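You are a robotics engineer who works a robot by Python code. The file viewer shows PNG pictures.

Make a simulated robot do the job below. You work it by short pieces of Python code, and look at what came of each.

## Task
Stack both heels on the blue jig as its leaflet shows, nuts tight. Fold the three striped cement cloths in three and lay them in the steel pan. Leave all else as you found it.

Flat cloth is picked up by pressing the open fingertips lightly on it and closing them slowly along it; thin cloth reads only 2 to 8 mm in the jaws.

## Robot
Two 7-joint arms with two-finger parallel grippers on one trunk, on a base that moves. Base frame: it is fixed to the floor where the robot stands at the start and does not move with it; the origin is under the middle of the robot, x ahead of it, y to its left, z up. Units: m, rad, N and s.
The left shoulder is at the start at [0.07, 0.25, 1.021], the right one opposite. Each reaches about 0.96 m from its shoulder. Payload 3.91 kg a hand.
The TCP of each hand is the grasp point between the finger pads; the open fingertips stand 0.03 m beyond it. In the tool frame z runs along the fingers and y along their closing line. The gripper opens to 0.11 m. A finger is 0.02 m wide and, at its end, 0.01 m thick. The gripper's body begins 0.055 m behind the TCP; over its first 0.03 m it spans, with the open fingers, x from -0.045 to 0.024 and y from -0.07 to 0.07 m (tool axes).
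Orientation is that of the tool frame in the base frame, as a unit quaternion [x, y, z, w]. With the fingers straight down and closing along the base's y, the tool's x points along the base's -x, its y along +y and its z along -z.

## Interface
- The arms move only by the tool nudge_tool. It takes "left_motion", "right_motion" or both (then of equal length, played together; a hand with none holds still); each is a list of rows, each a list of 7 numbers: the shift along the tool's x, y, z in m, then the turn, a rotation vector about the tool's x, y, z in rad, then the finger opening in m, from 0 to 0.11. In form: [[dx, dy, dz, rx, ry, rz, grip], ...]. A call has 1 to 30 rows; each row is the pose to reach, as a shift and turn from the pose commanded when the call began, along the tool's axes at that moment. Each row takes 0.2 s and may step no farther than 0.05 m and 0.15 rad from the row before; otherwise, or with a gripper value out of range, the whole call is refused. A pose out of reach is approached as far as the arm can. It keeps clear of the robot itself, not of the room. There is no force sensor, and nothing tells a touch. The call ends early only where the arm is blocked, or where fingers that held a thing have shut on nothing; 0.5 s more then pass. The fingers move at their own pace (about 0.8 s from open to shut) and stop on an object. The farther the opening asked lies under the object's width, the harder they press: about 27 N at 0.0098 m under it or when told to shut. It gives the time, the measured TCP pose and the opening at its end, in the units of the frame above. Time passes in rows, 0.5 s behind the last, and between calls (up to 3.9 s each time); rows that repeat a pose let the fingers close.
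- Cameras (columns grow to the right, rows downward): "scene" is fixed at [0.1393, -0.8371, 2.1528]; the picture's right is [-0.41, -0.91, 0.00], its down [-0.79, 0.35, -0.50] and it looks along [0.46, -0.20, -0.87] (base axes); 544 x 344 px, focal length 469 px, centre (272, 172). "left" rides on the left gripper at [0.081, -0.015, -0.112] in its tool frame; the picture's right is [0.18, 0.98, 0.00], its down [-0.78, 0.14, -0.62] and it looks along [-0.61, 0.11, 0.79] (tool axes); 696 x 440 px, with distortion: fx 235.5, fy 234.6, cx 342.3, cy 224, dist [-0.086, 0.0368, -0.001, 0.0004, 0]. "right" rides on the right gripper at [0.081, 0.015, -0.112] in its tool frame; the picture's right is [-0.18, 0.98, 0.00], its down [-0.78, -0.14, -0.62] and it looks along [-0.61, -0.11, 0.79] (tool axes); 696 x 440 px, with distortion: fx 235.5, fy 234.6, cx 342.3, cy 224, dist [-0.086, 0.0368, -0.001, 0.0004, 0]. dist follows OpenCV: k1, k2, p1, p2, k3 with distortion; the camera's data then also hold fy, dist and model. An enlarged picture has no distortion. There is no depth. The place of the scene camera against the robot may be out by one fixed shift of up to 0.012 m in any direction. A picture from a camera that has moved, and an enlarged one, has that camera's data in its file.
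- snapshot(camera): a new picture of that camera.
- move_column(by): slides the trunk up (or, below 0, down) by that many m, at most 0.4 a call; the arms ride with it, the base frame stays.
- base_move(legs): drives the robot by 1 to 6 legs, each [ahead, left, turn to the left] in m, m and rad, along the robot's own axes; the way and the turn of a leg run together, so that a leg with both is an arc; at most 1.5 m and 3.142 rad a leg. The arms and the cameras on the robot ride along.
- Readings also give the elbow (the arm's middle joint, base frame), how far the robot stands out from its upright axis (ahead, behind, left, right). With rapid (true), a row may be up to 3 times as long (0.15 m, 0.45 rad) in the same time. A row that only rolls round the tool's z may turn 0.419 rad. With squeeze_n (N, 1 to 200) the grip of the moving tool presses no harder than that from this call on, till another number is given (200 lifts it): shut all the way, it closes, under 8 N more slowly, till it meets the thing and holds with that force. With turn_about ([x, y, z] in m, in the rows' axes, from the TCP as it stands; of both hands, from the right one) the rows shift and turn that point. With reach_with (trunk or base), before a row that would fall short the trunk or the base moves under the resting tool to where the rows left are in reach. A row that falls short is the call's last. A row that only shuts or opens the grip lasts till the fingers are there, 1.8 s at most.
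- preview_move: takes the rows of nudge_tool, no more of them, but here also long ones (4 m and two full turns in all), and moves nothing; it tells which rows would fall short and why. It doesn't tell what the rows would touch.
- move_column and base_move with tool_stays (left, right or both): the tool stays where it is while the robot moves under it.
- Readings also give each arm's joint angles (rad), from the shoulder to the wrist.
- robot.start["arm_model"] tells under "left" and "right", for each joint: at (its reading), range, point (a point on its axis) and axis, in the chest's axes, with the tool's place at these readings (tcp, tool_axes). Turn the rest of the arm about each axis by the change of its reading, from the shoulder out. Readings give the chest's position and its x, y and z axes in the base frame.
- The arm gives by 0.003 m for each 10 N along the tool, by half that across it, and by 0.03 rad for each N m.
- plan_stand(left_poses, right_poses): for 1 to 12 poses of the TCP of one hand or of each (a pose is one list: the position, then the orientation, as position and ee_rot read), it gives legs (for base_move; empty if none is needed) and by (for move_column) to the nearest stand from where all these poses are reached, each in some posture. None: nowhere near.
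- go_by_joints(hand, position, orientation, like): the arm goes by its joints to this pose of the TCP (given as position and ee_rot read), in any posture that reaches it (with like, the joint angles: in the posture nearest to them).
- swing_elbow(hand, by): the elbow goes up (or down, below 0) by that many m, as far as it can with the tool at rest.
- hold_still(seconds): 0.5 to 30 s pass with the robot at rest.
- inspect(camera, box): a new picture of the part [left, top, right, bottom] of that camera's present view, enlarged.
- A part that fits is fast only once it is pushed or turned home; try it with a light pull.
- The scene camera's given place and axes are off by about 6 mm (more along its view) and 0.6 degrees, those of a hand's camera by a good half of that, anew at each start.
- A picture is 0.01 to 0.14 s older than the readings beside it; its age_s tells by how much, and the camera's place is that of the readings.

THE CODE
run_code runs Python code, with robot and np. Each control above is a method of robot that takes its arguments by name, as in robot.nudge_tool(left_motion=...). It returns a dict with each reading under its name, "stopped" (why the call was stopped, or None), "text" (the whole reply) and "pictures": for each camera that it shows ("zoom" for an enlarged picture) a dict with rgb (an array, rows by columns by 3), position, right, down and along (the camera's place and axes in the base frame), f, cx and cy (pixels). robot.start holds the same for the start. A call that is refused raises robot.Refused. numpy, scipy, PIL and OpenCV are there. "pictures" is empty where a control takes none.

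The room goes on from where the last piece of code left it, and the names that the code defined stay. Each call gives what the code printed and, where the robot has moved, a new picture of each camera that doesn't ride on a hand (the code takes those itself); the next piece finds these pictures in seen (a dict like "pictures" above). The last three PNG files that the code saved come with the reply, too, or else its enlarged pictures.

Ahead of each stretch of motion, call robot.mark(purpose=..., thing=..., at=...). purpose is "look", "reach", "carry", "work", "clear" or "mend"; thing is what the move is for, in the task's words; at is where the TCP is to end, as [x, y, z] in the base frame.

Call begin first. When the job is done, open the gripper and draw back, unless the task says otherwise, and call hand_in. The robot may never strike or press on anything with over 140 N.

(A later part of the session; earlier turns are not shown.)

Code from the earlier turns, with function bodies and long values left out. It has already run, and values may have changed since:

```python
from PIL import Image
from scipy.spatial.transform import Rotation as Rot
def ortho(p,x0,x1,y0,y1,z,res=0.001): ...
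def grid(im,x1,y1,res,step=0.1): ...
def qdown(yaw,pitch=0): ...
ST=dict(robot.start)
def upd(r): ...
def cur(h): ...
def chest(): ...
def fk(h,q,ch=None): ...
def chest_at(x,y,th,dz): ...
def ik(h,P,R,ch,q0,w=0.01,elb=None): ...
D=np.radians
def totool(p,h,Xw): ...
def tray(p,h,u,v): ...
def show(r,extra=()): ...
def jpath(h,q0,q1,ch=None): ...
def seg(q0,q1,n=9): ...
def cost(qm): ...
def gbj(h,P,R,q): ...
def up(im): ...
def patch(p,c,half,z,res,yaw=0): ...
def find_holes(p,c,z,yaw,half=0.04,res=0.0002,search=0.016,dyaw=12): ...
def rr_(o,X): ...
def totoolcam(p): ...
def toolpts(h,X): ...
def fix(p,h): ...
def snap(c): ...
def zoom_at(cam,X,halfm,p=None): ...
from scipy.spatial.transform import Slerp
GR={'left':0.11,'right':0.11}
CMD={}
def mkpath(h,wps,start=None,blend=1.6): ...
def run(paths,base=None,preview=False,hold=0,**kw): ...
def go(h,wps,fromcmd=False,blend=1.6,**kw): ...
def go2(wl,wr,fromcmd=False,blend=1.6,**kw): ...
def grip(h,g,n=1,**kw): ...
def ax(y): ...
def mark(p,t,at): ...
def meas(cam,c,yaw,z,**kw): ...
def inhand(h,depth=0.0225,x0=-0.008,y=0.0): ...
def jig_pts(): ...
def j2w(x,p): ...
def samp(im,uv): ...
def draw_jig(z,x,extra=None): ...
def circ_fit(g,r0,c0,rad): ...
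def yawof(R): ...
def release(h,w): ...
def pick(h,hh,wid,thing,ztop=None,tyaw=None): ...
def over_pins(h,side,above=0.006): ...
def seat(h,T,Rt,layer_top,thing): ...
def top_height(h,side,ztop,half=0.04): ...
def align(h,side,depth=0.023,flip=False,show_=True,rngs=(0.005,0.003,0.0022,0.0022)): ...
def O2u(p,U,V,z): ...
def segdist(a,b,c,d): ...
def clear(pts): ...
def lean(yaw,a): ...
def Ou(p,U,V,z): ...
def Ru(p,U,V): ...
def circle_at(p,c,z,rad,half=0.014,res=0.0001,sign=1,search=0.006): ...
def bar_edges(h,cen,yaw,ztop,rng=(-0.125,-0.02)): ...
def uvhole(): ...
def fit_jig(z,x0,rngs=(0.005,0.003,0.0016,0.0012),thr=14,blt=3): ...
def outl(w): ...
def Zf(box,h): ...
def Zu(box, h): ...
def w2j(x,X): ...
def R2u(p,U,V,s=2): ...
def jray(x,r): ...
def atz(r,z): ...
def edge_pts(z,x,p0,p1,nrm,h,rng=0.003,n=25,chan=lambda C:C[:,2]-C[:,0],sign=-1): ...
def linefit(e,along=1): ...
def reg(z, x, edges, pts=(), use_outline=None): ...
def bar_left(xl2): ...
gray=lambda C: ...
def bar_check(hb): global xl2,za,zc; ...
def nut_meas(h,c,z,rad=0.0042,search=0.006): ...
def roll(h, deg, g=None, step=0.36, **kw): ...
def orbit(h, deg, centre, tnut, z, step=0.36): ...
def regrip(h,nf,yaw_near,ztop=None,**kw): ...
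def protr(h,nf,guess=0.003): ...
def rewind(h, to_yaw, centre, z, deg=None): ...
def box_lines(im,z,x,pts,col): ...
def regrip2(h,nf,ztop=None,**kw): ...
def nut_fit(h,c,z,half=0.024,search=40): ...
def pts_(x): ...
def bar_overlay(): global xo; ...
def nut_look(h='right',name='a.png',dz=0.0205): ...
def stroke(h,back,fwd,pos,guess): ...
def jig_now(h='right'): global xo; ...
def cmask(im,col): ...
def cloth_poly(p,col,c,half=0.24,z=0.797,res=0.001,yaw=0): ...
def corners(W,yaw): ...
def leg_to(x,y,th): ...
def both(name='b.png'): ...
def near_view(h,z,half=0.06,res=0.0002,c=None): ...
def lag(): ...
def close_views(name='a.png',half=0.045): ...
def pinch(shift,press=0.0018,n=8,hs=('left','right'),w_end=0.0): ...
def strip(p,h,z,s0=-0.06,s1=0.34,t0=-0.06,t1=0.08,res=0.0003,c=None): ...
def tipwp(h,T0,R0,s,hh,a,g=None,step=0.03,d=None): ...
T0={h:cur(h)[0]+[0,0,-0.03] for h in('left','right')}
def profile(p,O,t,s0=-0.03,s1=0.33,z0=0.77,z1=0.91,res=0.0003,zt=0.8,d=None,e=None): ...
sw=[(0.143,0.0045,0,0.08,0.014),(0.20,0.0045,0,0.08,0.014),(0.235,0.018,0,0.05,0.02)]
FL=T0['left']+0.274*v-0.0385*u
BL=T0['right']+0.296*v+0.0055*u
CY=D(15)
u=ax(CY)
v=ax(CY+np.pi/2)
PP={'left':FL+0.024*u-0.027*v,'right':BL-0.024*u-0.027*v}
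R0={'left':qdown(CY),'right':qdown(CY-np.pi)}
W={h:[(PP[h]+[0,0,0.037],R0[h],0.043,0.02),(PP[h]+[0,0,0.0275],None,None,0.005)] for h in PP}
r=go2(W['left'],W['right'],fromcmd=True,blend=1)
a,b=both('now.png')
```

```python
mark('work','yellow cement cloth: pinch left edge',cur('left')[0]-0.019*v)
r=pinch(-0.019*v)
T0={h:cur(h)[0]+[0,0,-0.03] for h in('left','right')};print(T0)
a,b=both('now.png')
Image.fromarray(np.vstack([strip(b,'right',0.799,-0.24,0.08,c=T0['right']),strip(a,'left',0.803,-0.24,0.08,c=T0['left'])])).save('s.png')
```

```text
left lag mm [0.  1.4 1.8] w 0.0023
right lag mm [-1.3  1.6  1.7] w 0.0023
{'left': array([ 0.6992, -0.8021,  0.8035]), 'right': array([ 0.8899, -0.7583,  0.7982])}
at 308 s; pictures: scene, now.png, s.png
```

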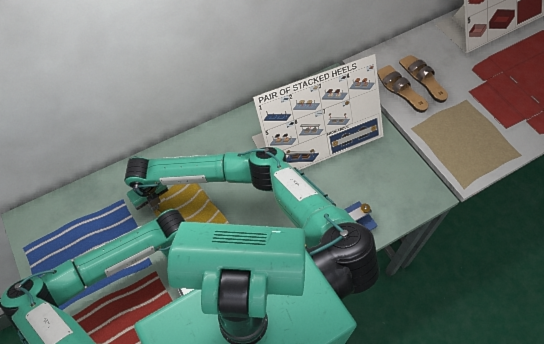

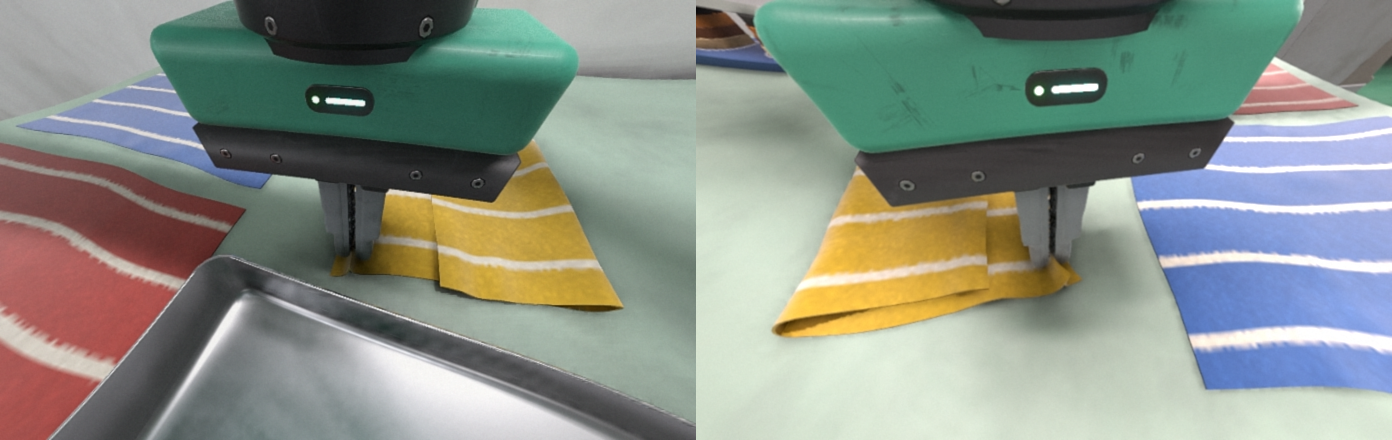

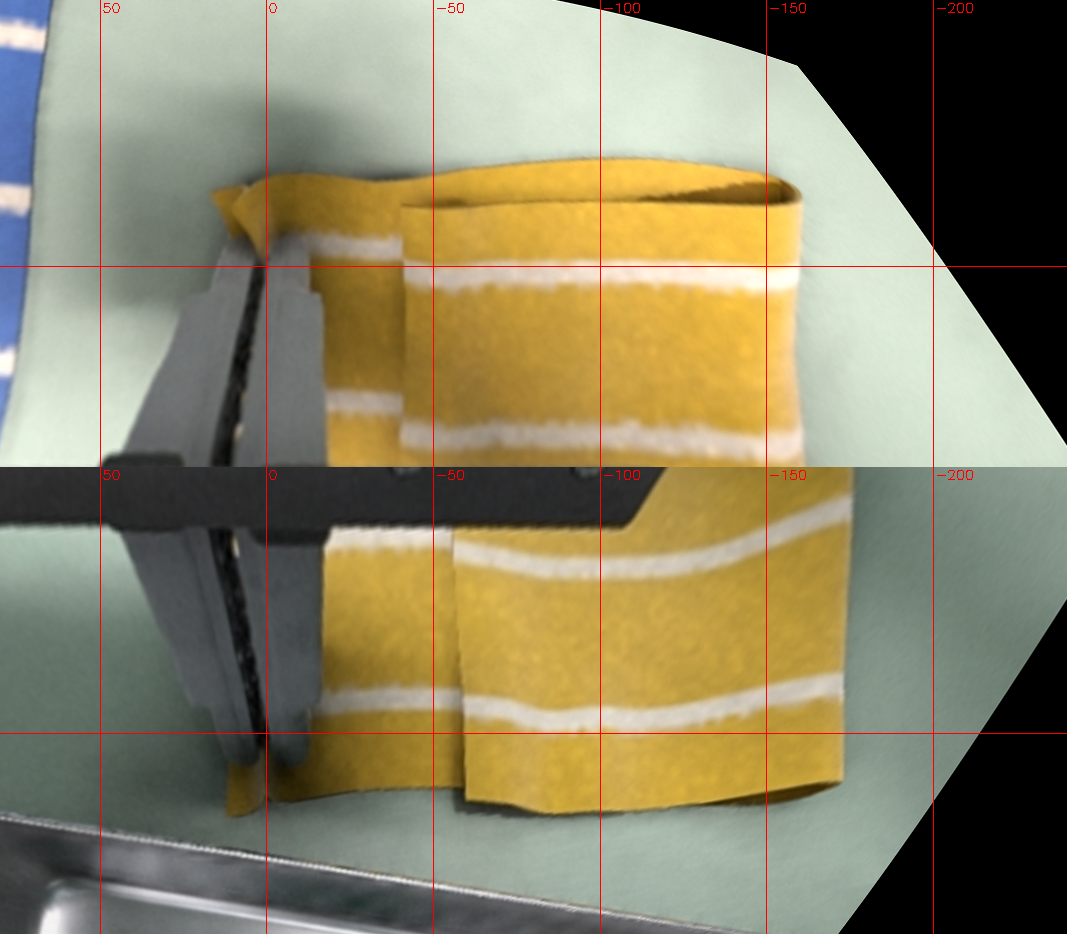

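```python
def mkpathT(h,wps,start,blend=1.2):
    P0,R0_=start;Ps=[P0];Rs=[R0_];Gs=[GR[h]];T=[0]
    for w in wps:
        Ps.append(np.array(w[0],float));Rs.append(w[1] if w[1] is not None else Rs[-1]);Gs.append(w[2] if w[2] is not None else Gs[-1]);T.append(T[-1]+w[3])
    T=np.array(T,float);Ps=np.array(Ps);sl=Slerp(T,Rot.from_quat([r.as_quat() for r in Rs]))
    def at(t):
        ts=np.clip(t-blend*np.linspace(0,1,9),0,T[-1])
        return np.array([np.interp(ts,T,Ps[:,k]).mean() for k in range(3)]),sl(ts).mean(),float(np.interp(np.clip(t-blend*0.5,0,T[-1]),T,Gs))
    return at,T[-1]+blend
def goT(W,blend=1.0,**kw):
    st={h:CMD[h] for h in W}
    return run({h:mkpathT(h,W[h],st[h],blend) for h in W},base=st,**kw)
def foldarc(h,e,d,hend=0.016):
    rr=e/2+0.003
    A=[(0.06*e,0.53*rr,3,None,2),(0.42*e,rr,10,None,2),(0.80*e,0.78*rr,17,None,2),(e,hend,22,None,2)]
    return [tipwp(h,T0[h],R0[h],*a_,d=d) for a_ in A]
E={'left':0.126,'right':0.104}
W={h:foldarc(h,E[h],-v) for h in E}
print(goT(W,preview=True))
mark('work','yellow cement cloth: fold left third over',W['left'][-1][0])
r=goT(W);lag()
a,b=both('n1.png')
W={h:[tipwp(h,T0[h],R0[h],E[h]-0.004,0.021,16,0.03,2,d=-v),tipwp(h,T0[h],R0[h],E[h],0.024,0,0.08,2.5,d=-v)] for h in E}
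mark('clear','yellow cement cloth',W['left'][-1][0])
r=goT(W,blend=0.5);lag()
a,b=both('now.png')
Image.fromarray(np.vstack([profile(a,T0['left'],-0.02,-0.22,0.03,zt=0.803),profile(b,T0['right'],0.022,-0.22,0.03,zt=0.798)])).save('p.png')
```

```text
every row is in reach
left lag mm [ 0.1 -0.   0.8] w 0.0023
right lag mm [-0.4 -0.3  0.2] w 0.0023
left lag mm [-0.1 -0.1  0.6] w 0.0796
right lag mm [ 0.1  0.8 -0.3] w 0.0796
at 312 s; pictures: scene, n1.png, now.png, p.png
```

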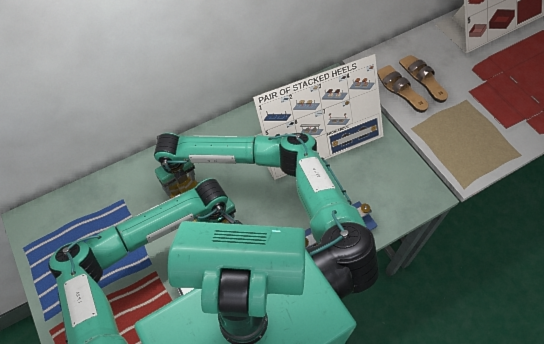

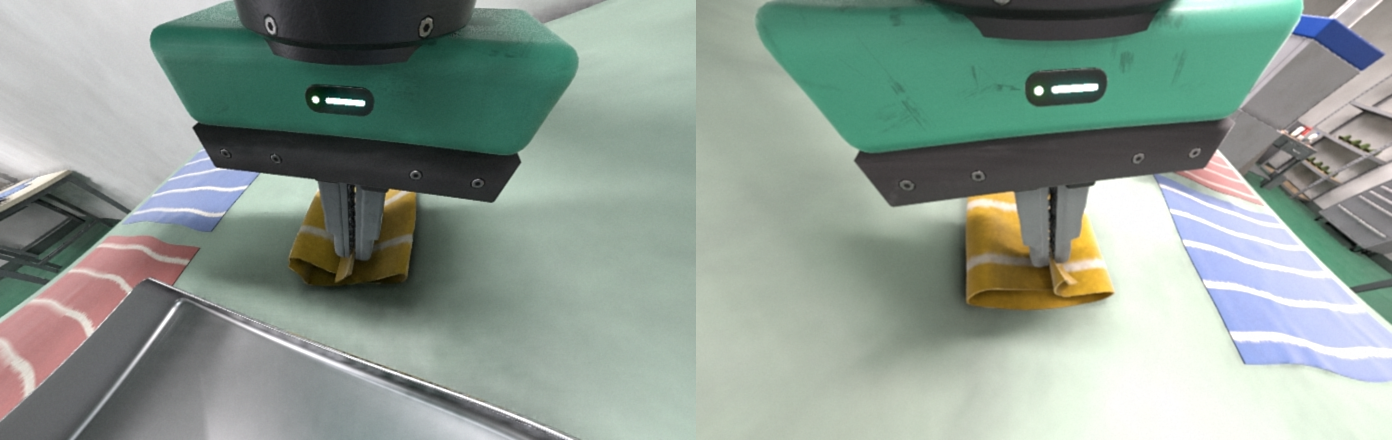

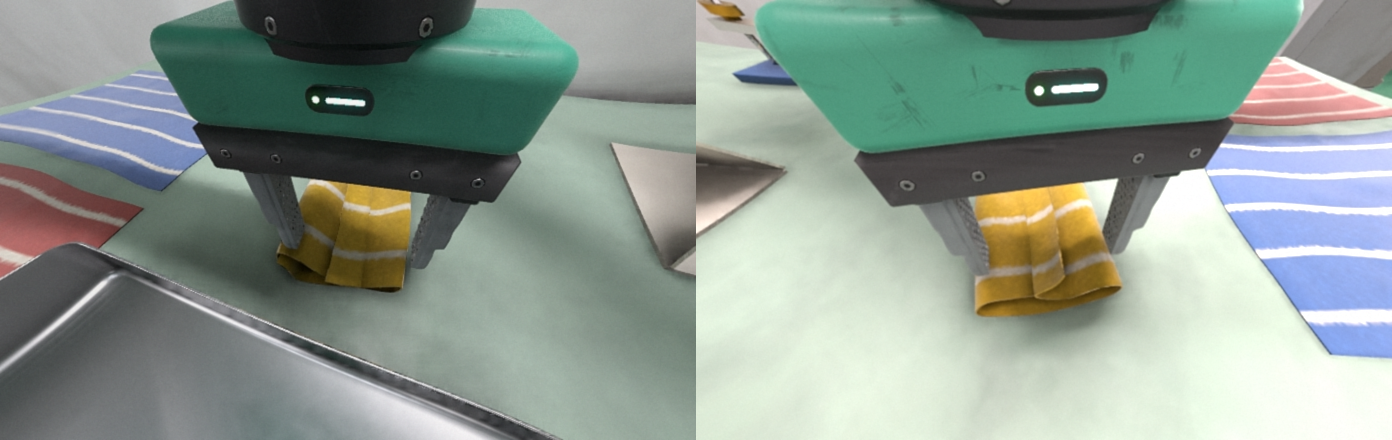

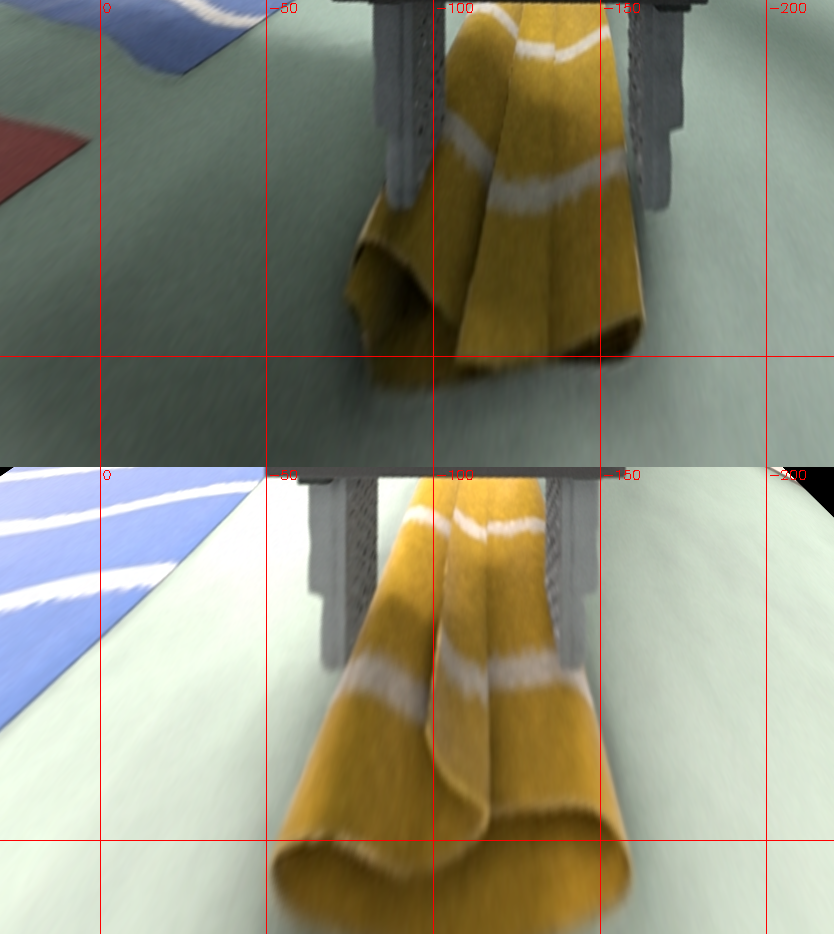

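```python
zl=zoom_at('left',T0['left']-0.115*v-0.01*u+[0,0,0.01],0.05);zr=zoom_at('right',T0['right']-0.1*v+0.01*u+[0,0,0.01],0.05)
Image.fromarray(np.hstack([up(zl['rgb']),up(zr['rgb'])])).save('a.png');print(zl['rgb'].shape)
sc=snap('scene');zs=zoom_at('scene',T0['left']-0.11*v+0.1*u,0.16);Image.fromarray(zs['rgb']).save('b.png')
```

```text
(441, 696, 3)
at 312 s; pictures: a.png, b.png
```

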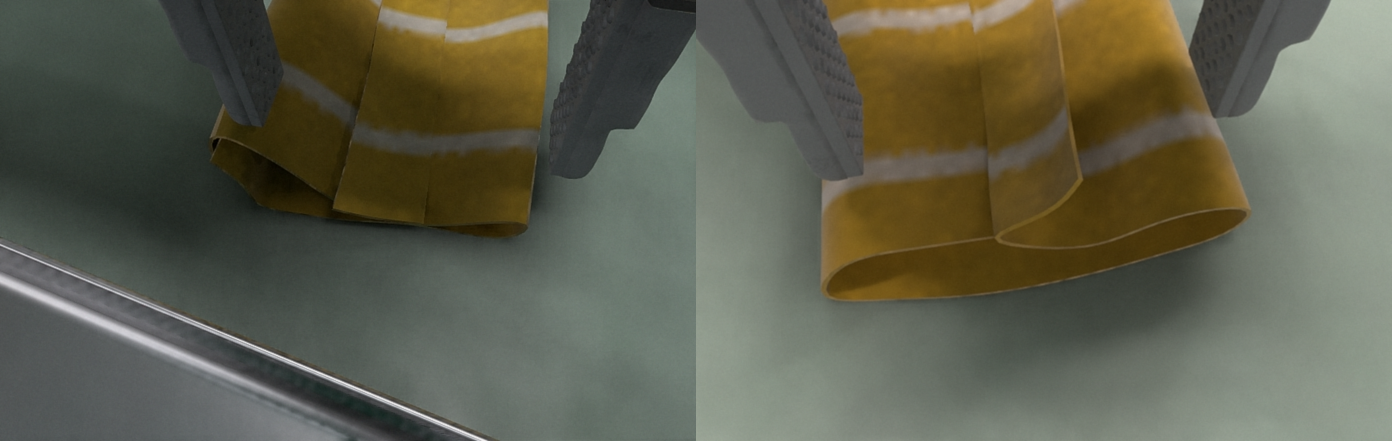

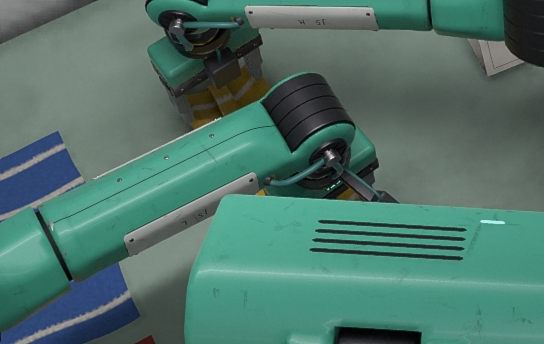

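```python
SW={'right':[(0.124,0.013,0,None,1.5),(0.133,0.008,0,None,1),(0.140,0.009,0,None,1),(0.149,0.016,0,None,1),(0.175,0.020,0,None,2)],
    'left':[(0.121,0.019,0,None,1),(0.114,0.012,0,None,1),(0.110,0.005,0,None,1.5),(0.112,0.018,0,None,1.5),(0.126,0.020,0,None,1.5)]}
W={h:[tipwp(h,T0[h],R0[h],*a_,d=-v) for a_ in SW[h]] for h in SW}
mark('work','yellow cement cloth: smooth the fold and hem',W['right'][-1][0])
r=goT(W,blend=0.5);lag()
a,b=both('now.png')
def ends(name='a.png',s=-0.11,half=0.055):
    zl=zoom_at('left',T0['left']+s*v-0.01*u+[0,0,0.01],half);zr=zoom_at('right',T0['right']+s*v+0.01*u+[0,0,0.01],half)
    Image.fromarray(np.hstack([up(zl['rgb'])[:440,:696],up(zr['rgb'])[:440,:696]])).save(name)
ends()
Image.fromarray(np.vstack([strip(b,'right',0.802,-0.24,0.02,c=T0['right']),strip(a,'left',0.807,-0.24,0.02,c=T0['left'])])).save('s.png')
```

```text
left lag mm [-0.   0.   0.4] w 0.0796
right lag mm [ 0.  -0.3 -0.5] w 0.0796
at 314 s; pictures: scene, now.png, a.png, s.png
```

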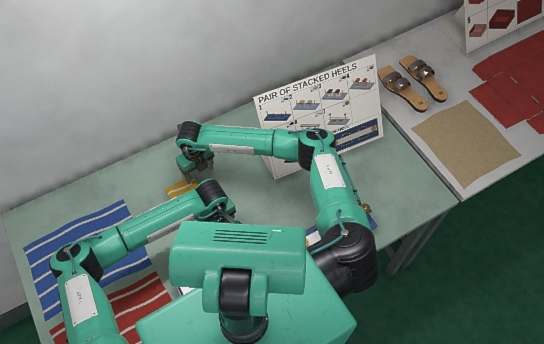

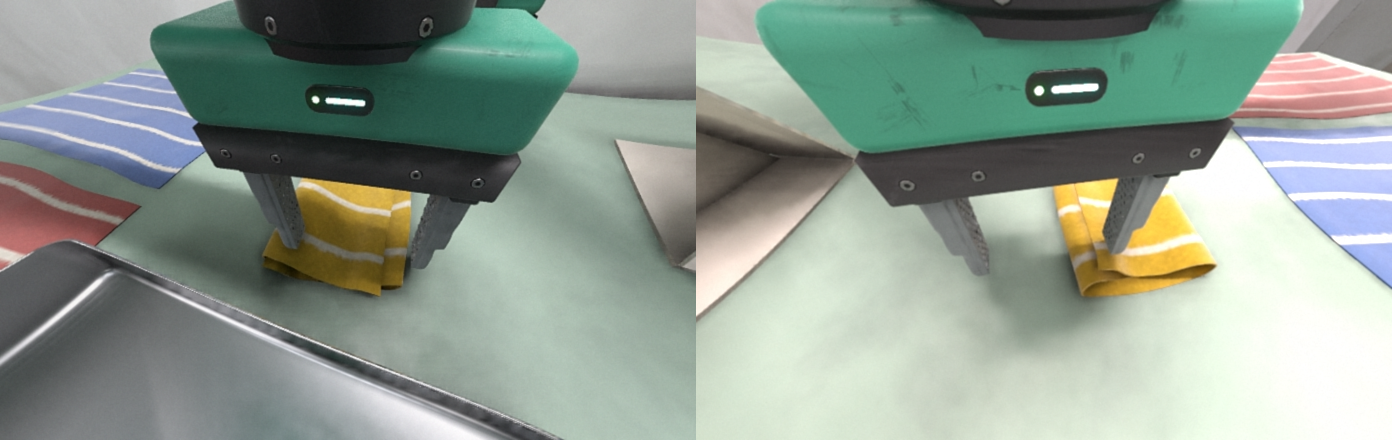

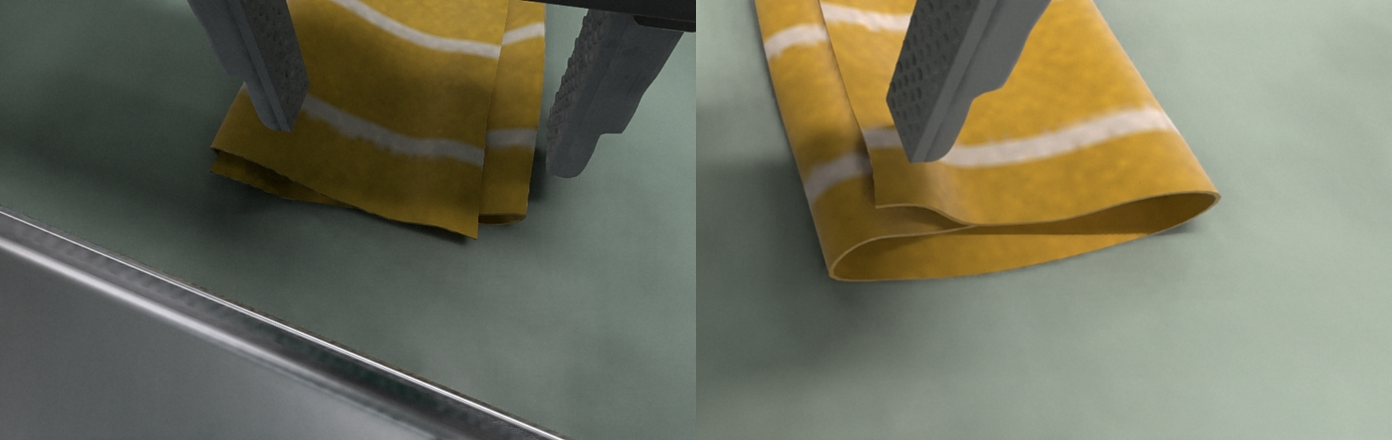

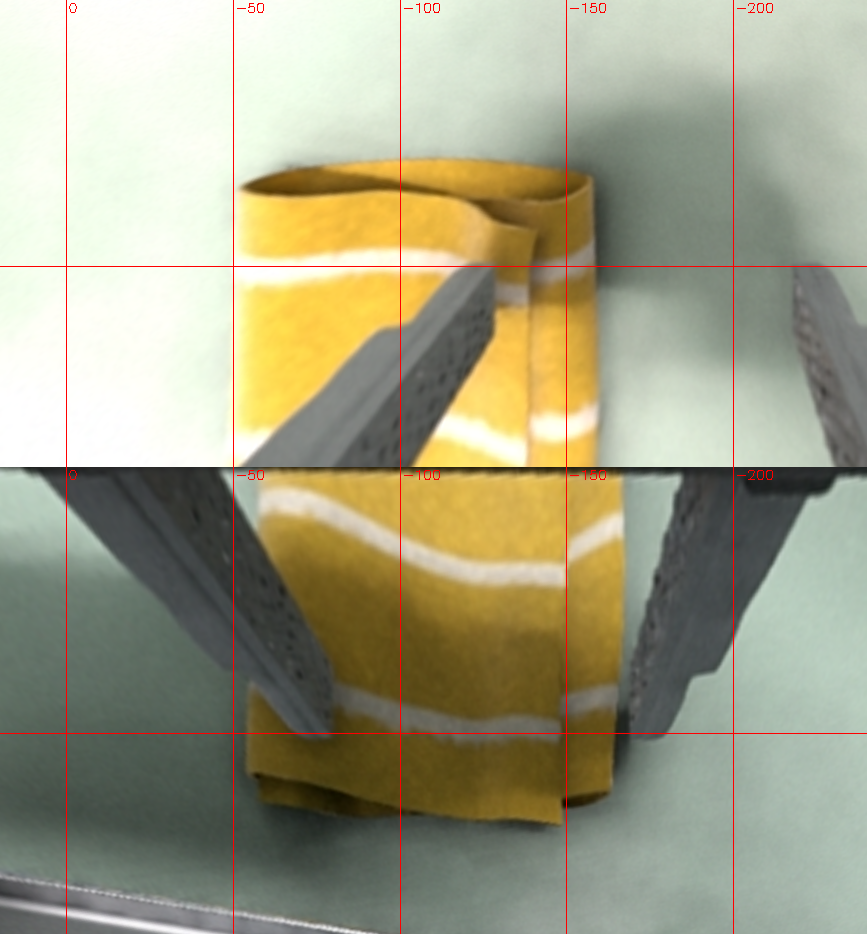

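```python
Cn=T0['left']-0.108*v;Cf=T0['right']-0.104*v
print(Cn,Cf,(Cf-Cn)@u,(Cf-Cn)@v)
Rl=qdown(CY+np.pi/2);Rr=qdown(CY-np.pi/2)
for dd in (0.0,0.015,0.022,0.03,0.04):
    Wl=[(Cn+0.0045*u+[0,0,0.06],Rl,0.043),(Cn+(0.0045+dd)*u+[0,0,0.034],Rl,0.01)]
    Wr=[(Cf-0.0005*u+[0,0,0.06],Rr,0.043),(Cf-(0.0005+dd)*u+[0,0,0.034],Rr,0.01)]
    print(round(0.1905-2*dd,3),go2(Wl,Wr,fromcmd=True,preview=True))
for h,P,R in(('left',Cn+0.02*u,Rl),('right',Cf-0.02*u,Rr)):
    q=np.array(ST[h+'_joint angles']);q[6]+=0
    q,e,pts,m=ik(h,P+[0,0,0.034],R,chest(),q);print(h,q.round(2),round(e,4),round(m,2),np.round(pts[3],2))
im=ortho(a,0.40,0.80,-1.15,-0.65,0.845,0.0006);Image.fromarray(grid(im,0.80,-0.65,0.0006,0.05)).save('o.png')
```

```text
[ 0.7272 -0.9064  0.8035] [ 0.9168 -0.8588  0.7982] 0.19553832924881573 -0.0030492407095894123
0.191 every row is in reach
0.161 every row is in reach
0.147 every row is in reach
0.131 every row is in reach
0.111 every row is in reach
left [ 0.88  0.1  -1.37  1.57 -2.27  1.66 -0.08] 0.0 0.35 [ 0.61 -0.56  1.01]
right [ 1.16  0.35 -1.56  1.34 -1.92  1.36 -0.68] 0.0 0.65 [ 0.73 -1.19  1.11]
at 314 s; pictures: scene, o.png
```

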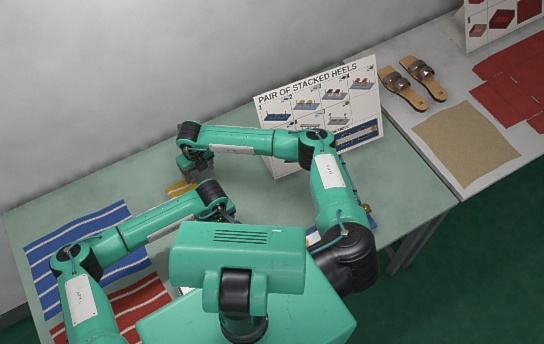

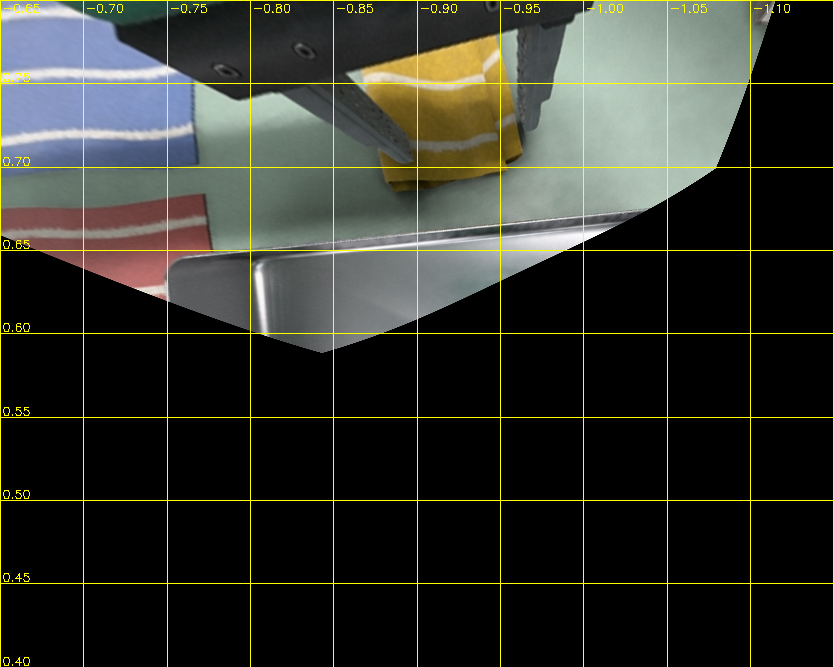

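```python
for dd in (0.05,0.06,0.08,0.095):
    Wl=[(Cn+0.0045*u+[0,0,0.06],Rl,0.043),(Cn+(0.0045+dd)*u+[0,0,0.034],Rl,0.01)]
    Wr=[(Cf-0.0005*u+[0,0,0.06],Rr,0.043),(Cf-(0.0005+dd)*u+[0,0,0.034],Rr,0.01)]
    print(round(0.1905-2*dd,3),go2(Wl,Wr,fromcmd=True,preview=True))
def segd(p1,p2,q1,q2):
    t=np.linspace(0,1,40)[:,None];A=p1+t*(p2-p1);B=q1+t*(q2-q1);return np.linalg.norm(A[:,None]-B[None],axis=2).min()
pl=fk('left',np.array(ST['left_joint angles']),chest())[2];pr=fk('right',np.array(ST['right_joint angles']),chest())[2]
print(np.round(pl,3),np.round(pr,3),segd(pl[3],pl[5],pr[3],pr[5]))
```

```text
0.09 every row is in reach
0.071 left hand would fall short: row 15 (row 15: the arm would meet the other arm; short by 0.013 m and 0.0 rad; another posture of the arm reaches the last pose; with reach_with the robot looks for a place from which the rows are in reach)
right hand would fall short: row 15 (row 15: the arm would meet the other arm; short by 0.007 m and 0.0 rad; another posture of the arm reaches the last pose; with reach_with the robot looks for a place from which the rows are in reach)
0.03 left hand would fall short: row 14 (row 14: the arm would meet the other arm; short by 0.011 m and 0.0 rad; another posture of the arm reaches the last pose; with reach_with the robot looks for a place from which the rows are in reach)
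right hand would fall short: row 14 (row 14: the arm would meet the other arm; short by 0.011 m and 0.0 rad; another posture of the arm reaches the last pose; with reach_with the robot looks for a place from which the rows are in reach)
0.001 left hand would fall short: row 14, 15 (row 14: the arm would meet the other arm; short by 0.032 m and 0.0 rad; another posture of the arm reaches the last pose; with reach_with the robot looks for a place from which the rows are in reach)
right hand would fall short: row 14, 15 (row 14: the arm would meet the other arm; short by 0.03 m and 0.0 rad; another posture of the arm reaches the last pose; with reach_with the robot looks for a place from which the rows are in reach)
[[ 0.315 -0.693  1.261]
 [ 0.304 -0.618  1.261]
 [ 0.41  -0.596  1.209]
 [ 0.66  -0.562  1.085]
 [ 0.694 -0.676  1.067]
 [ 0.729 -0.924  1.046]
 [ 0.729 -0.924  0.991]] [[ 0.361 -1.039  1.261]
 [ 0.372 -1.114  1.261]
 [ 0.474 -1.153  1.212]
 [ 0.719 -1.225  1.095]
 [ 0.797 -1.137  1.072]
 [ 0.933 -0.927  1.04 ]
 [ 0.933 -0.927  0.985]] 0.1674957557034682
at 314 s; pictures: scene
```

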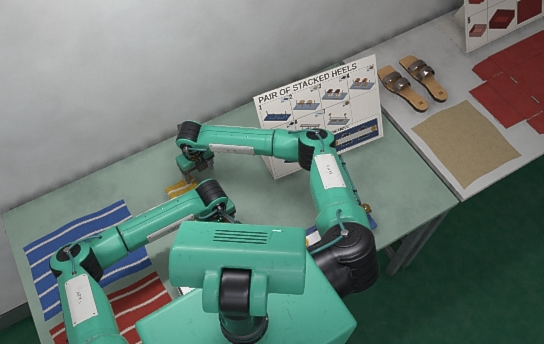

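```python
PB={'left':Cn+0.007*u,'right':Cf-0.003*u};RB={'left':Rl,'right':Rr}
W={h:[((CMD[h][0]+PB[h]+[0,0,0.05])/2+[0,0,0.012],CMD[h][1]*Rot.from_rotvec([0,0,-D(45)]),0.06,3),(PB[h]+[0,0,0.054],RB[h],0.046,3),(PB[h]+[0,0,0.037],None,None,1),(PB[h]+[0,0,0.0300],None,None,1.5)] for h in PB}
print([(yawof(W[h][0][1]),yawof(W[h][1][1])) for h in W])
for h in W: W[h][0]=(*W[h][0][:3],6);W[h][1]=(*W[h][1][:3],6)
print(goT(W,preview=True))
mark('reach','folded yellow cement cloth',W['left'][-1][0])
r=goT(W,blend=1);lag();show(r)
a,b=both('now.png');close_views('a.png',0.06)
```

```text
[(np.float64(1.0471975511965976), np.float64(1.8325957145940461)), (np.float64(-2.094395102393195), np.float64(-1.3089969389957472))]
every row is in reach
left lag mm [0.1 0.2 2. ] w 0.0456
right lag mm [-0.4  0.8  0.6] w 0.0464
t 317.9 stopped None
left [ 0.734  -0.9044  0.8355] ypr [105.    0.   -0.2] w 0.0456 q [ 0.91  0.11 -1.44  1.6  -2.23  1.63 -0.02] elb [ 0.61 -0.55  1.02]
right [ 0.9135 -0.8587  0.8288] ypr [-74.9   0.3   0. ] w 0.0464 q [ 1.16  0.32 -1.55  1.27 -1.92  1.35 -0.72] elb [ 0.74 -1.17  1.11]
base [0.2643, -0.8804, 0.137] chest [0.2715, -0.8768, 1.2614]
at 318 s; pictures: scene, now.png, a.png
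```

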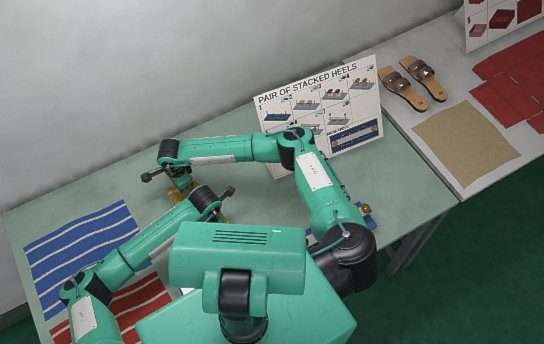

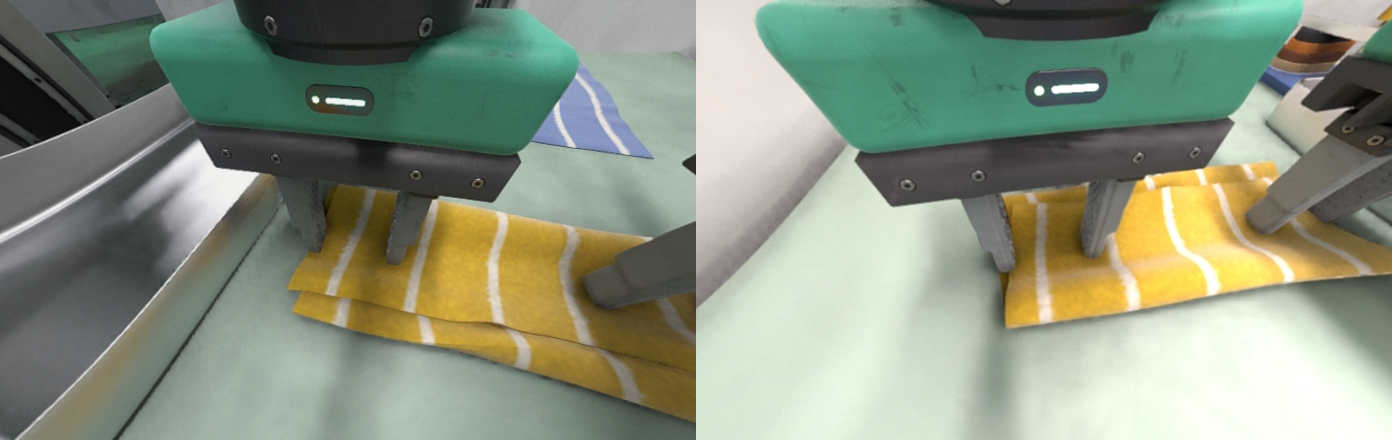

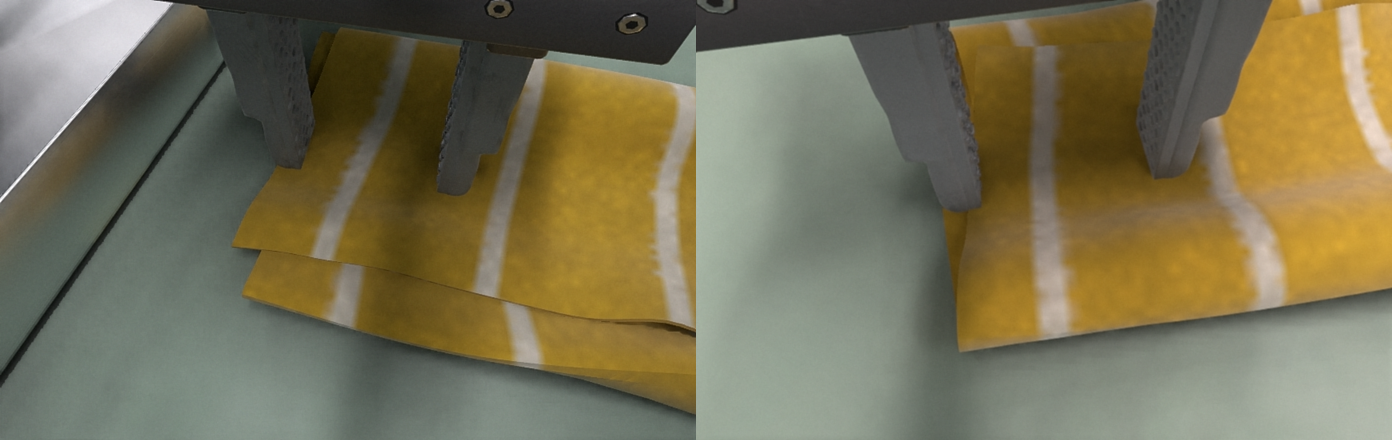

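```python
def pinch(shift,press=0.0018,n=8,hs=('left','right'),w_end=0.0):
    rows={}
    for h in hs:
        pr_=press[h] if isinstance(press,dict) else press
        Pc,Rc=CMD[h];P,R=cur(h);dz=(P[2]-pr_)-Pc[2];w0=GR[h];sh=shift[h] if isinstance(shift,dict) else shift;rr=[]
        for i in range(1,n+1):
            t=i/n;d=np.array(sh)*t+[0,0,dz];rr.append([*map(float,Rc.inv().apply(d)),0,0,0,float(w0+(w_end-w0)*t)])
        rr+= [rr[-1]]*2;rows[h+'_motion']=rr;CMD[h]=(Pc+d,Rc);GR[h]=w_end
    r=upd(robot.nudge_tool(**rows))
    if r['stopped']: print('!!',r['stopped'])
    lag();return r
mark('work','folded yellow cement cloth: pinch its ends',cur('left')[0]+0.018*u)
r=pinch({'left':0.018*u,'right':-0.018*u},press={'left':0.002,'right':0.0026})
print(cur('left')[0],cur('right')[0])
a,b=both('now.png');close_views('a.png',0.06)
```

```text
left lag mm [-0.1  0.1  2. ] w 0.0023
right lag mm [-0.   0.8  2.7] w 0.0082
[ 0.7512 -0.8998  0.8355] [ 0.8965 -0.8634  0.8289]
at 320 s; pictures: scene, now.png, a.png
```

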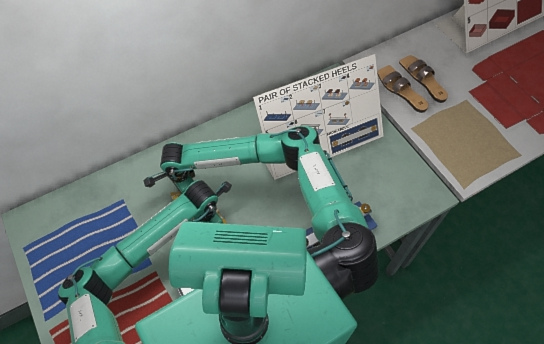

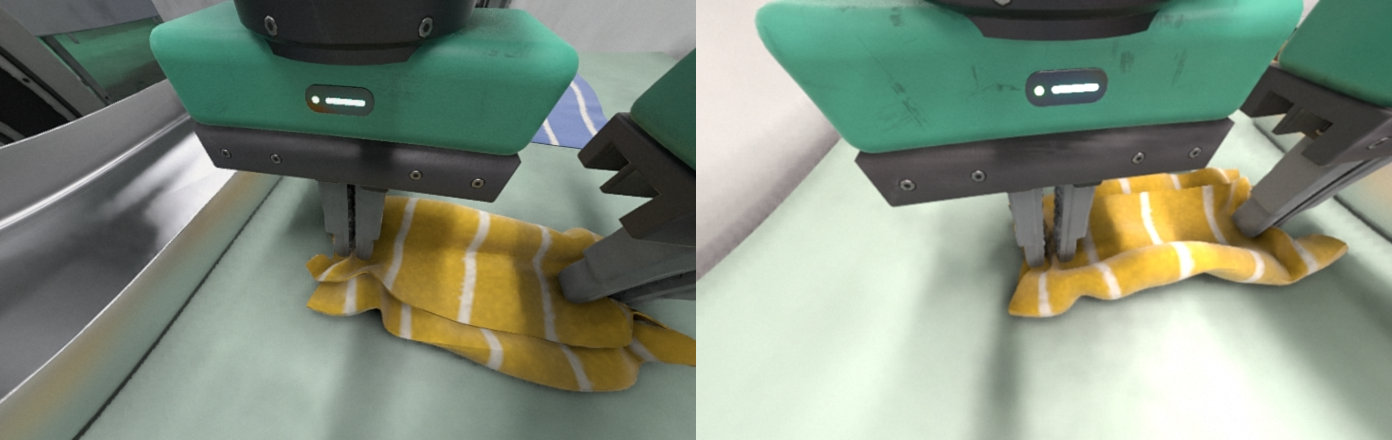

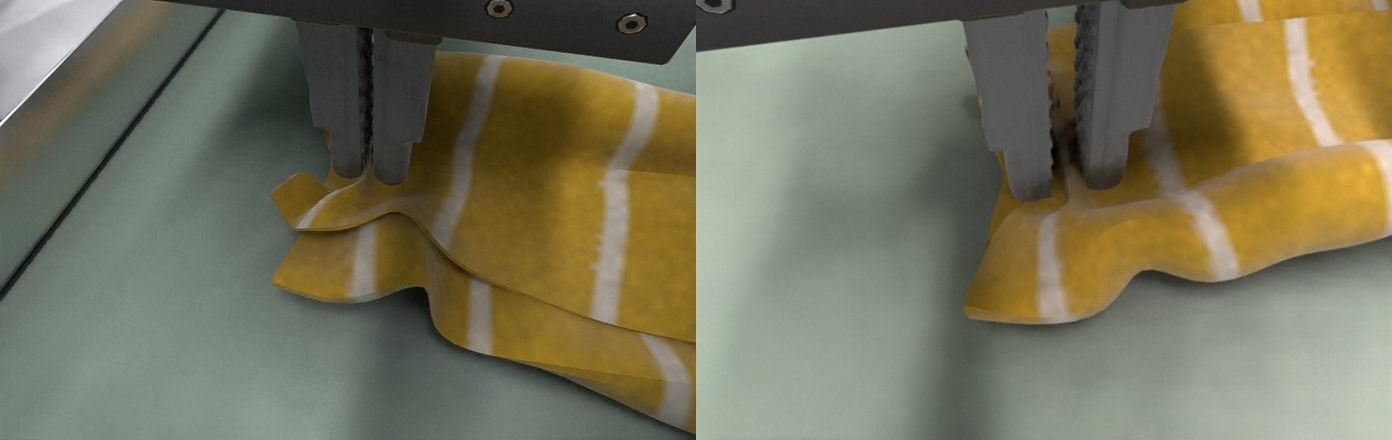

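```python
mark('mend','folded yellow cement cloth: grip all layers',cur('left')[0]-0.017*u)
r=pinch({'left':-0.017*u},press=0.001,n=4,hs=('left',),w_end=0.046)
a,b=both('now.png');close_views('a.png',0.06)
```

```text
left lag mm [0.5 0.3 1.4] w 0.046
right lag mm [-0.   0.9  2.7] w 0.0082
at 322 s; pictures: scene, now.png, a.png
```

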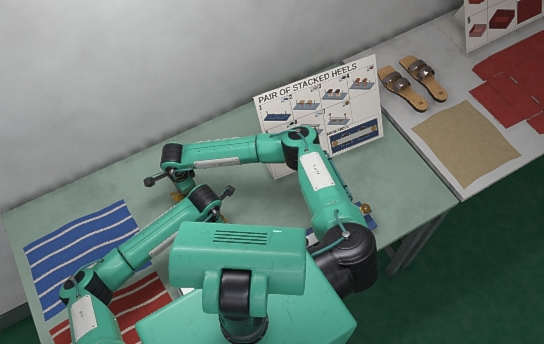

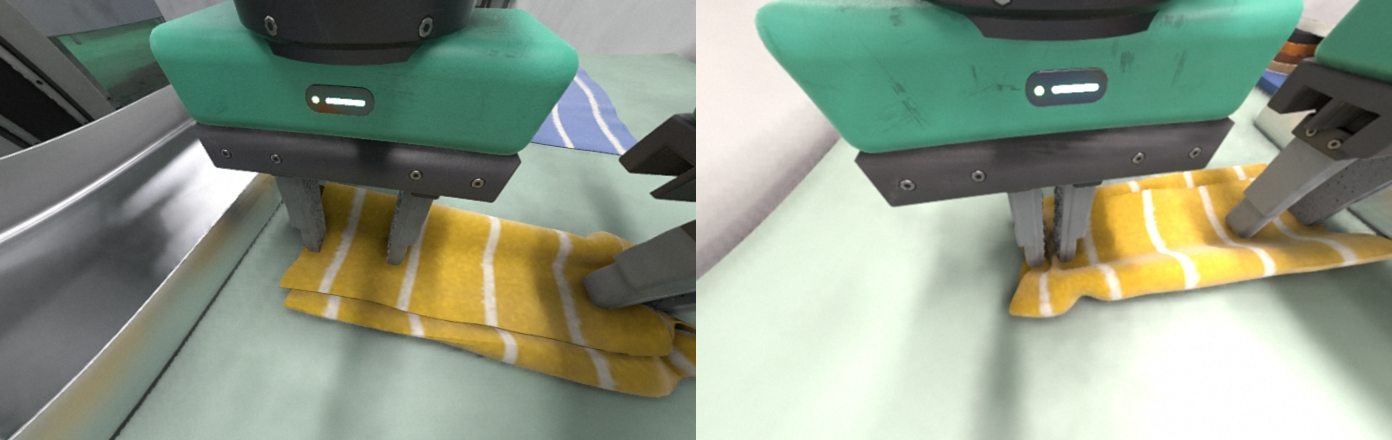

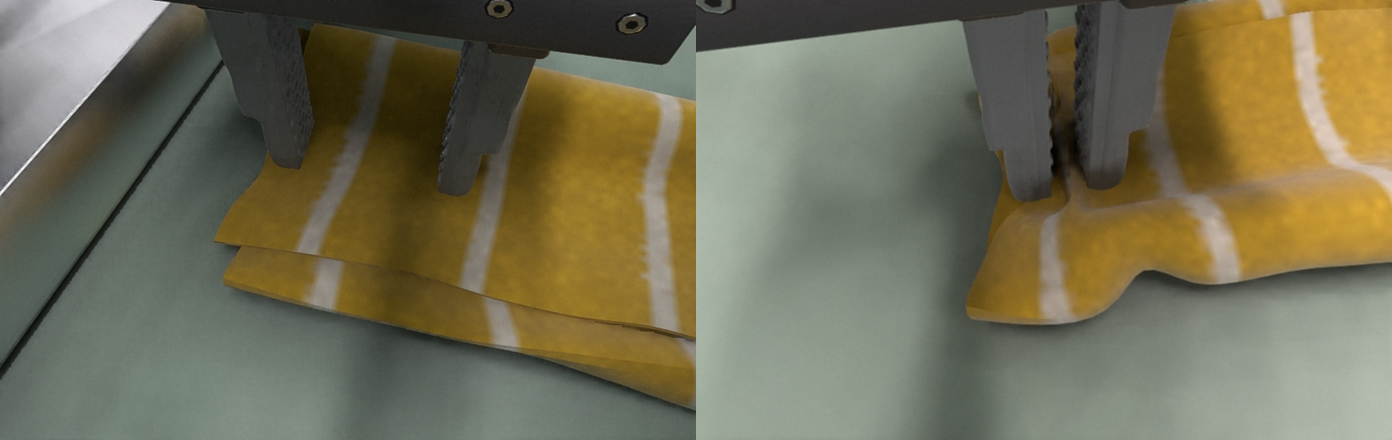

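```python
mark('mend','folded yellow cement cloth: grip all layers',cur('left')[0]+0.016*u)
r=pinch({'left':0.016*u},press=0.003,n=8,hs=('left',))
a,b=both('now.png');close_views('a.png',0.04)
```

```text
left lag mm [-1.3 -0.6  2.7] w 0.0023
right lag mm [-0.   0.8  2.7] w 0.0082
at 324 s; pictures: scene, now.png, a.png
```

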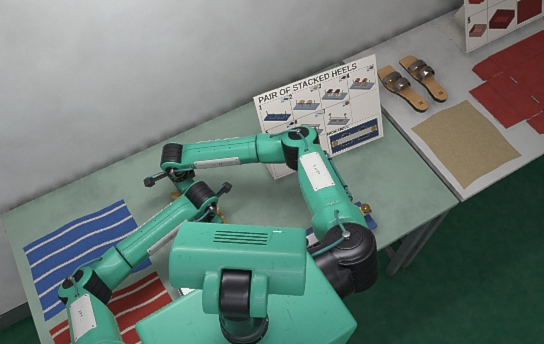

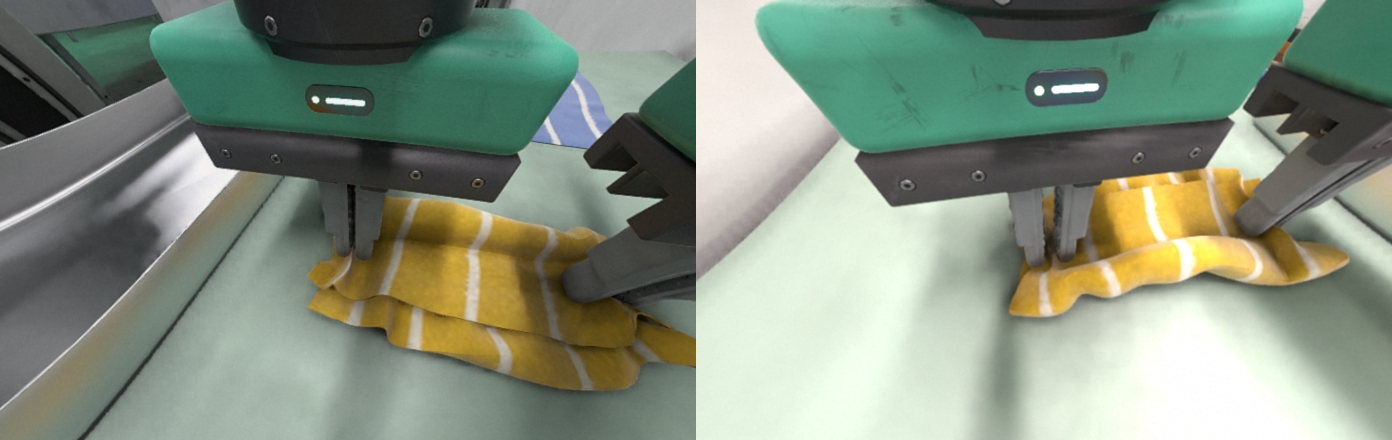

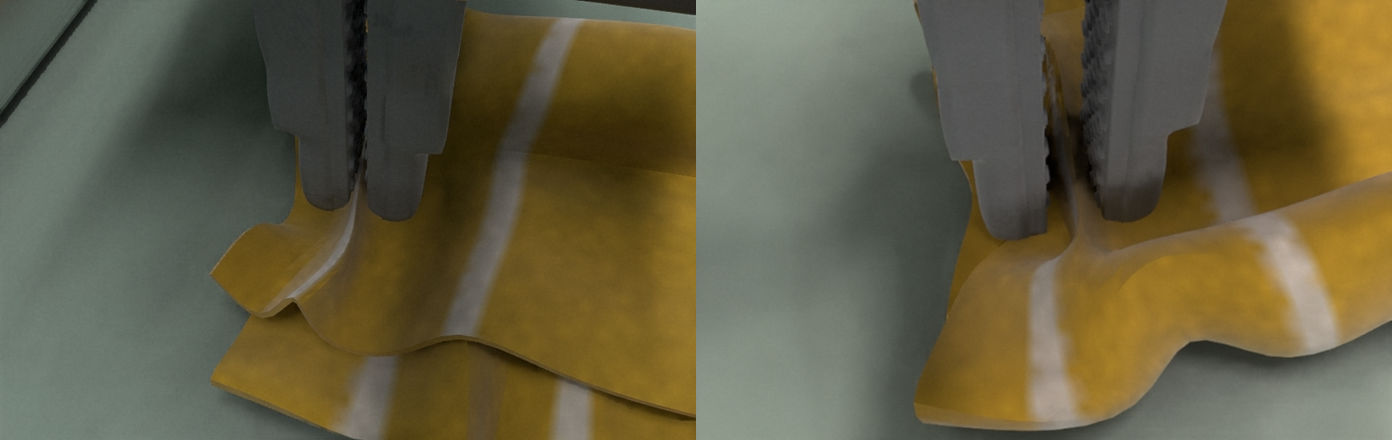

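```python
TB={h:cur(h)[0].copy() for h in('left','right')}
W={h:[(TB[h]+[0,0,0.03]+(-0.003*u if h=='left' else 0.003*u),None,None,3)] for h in TB}
mark('carry','folded yellow cement cloth',[0.55,-0.84,0.84])
r=goT(W,blend=0.5);lag()
a,b=both('now.png');close_views('a.png',0.06)
```

```text
left lag mm [1.3 0.6 0.9] w 0.0023
right lag mm [-1.3  0.1  0.3] w 0.0035
at 325 s; pictures: scene, now.png, a.png
```

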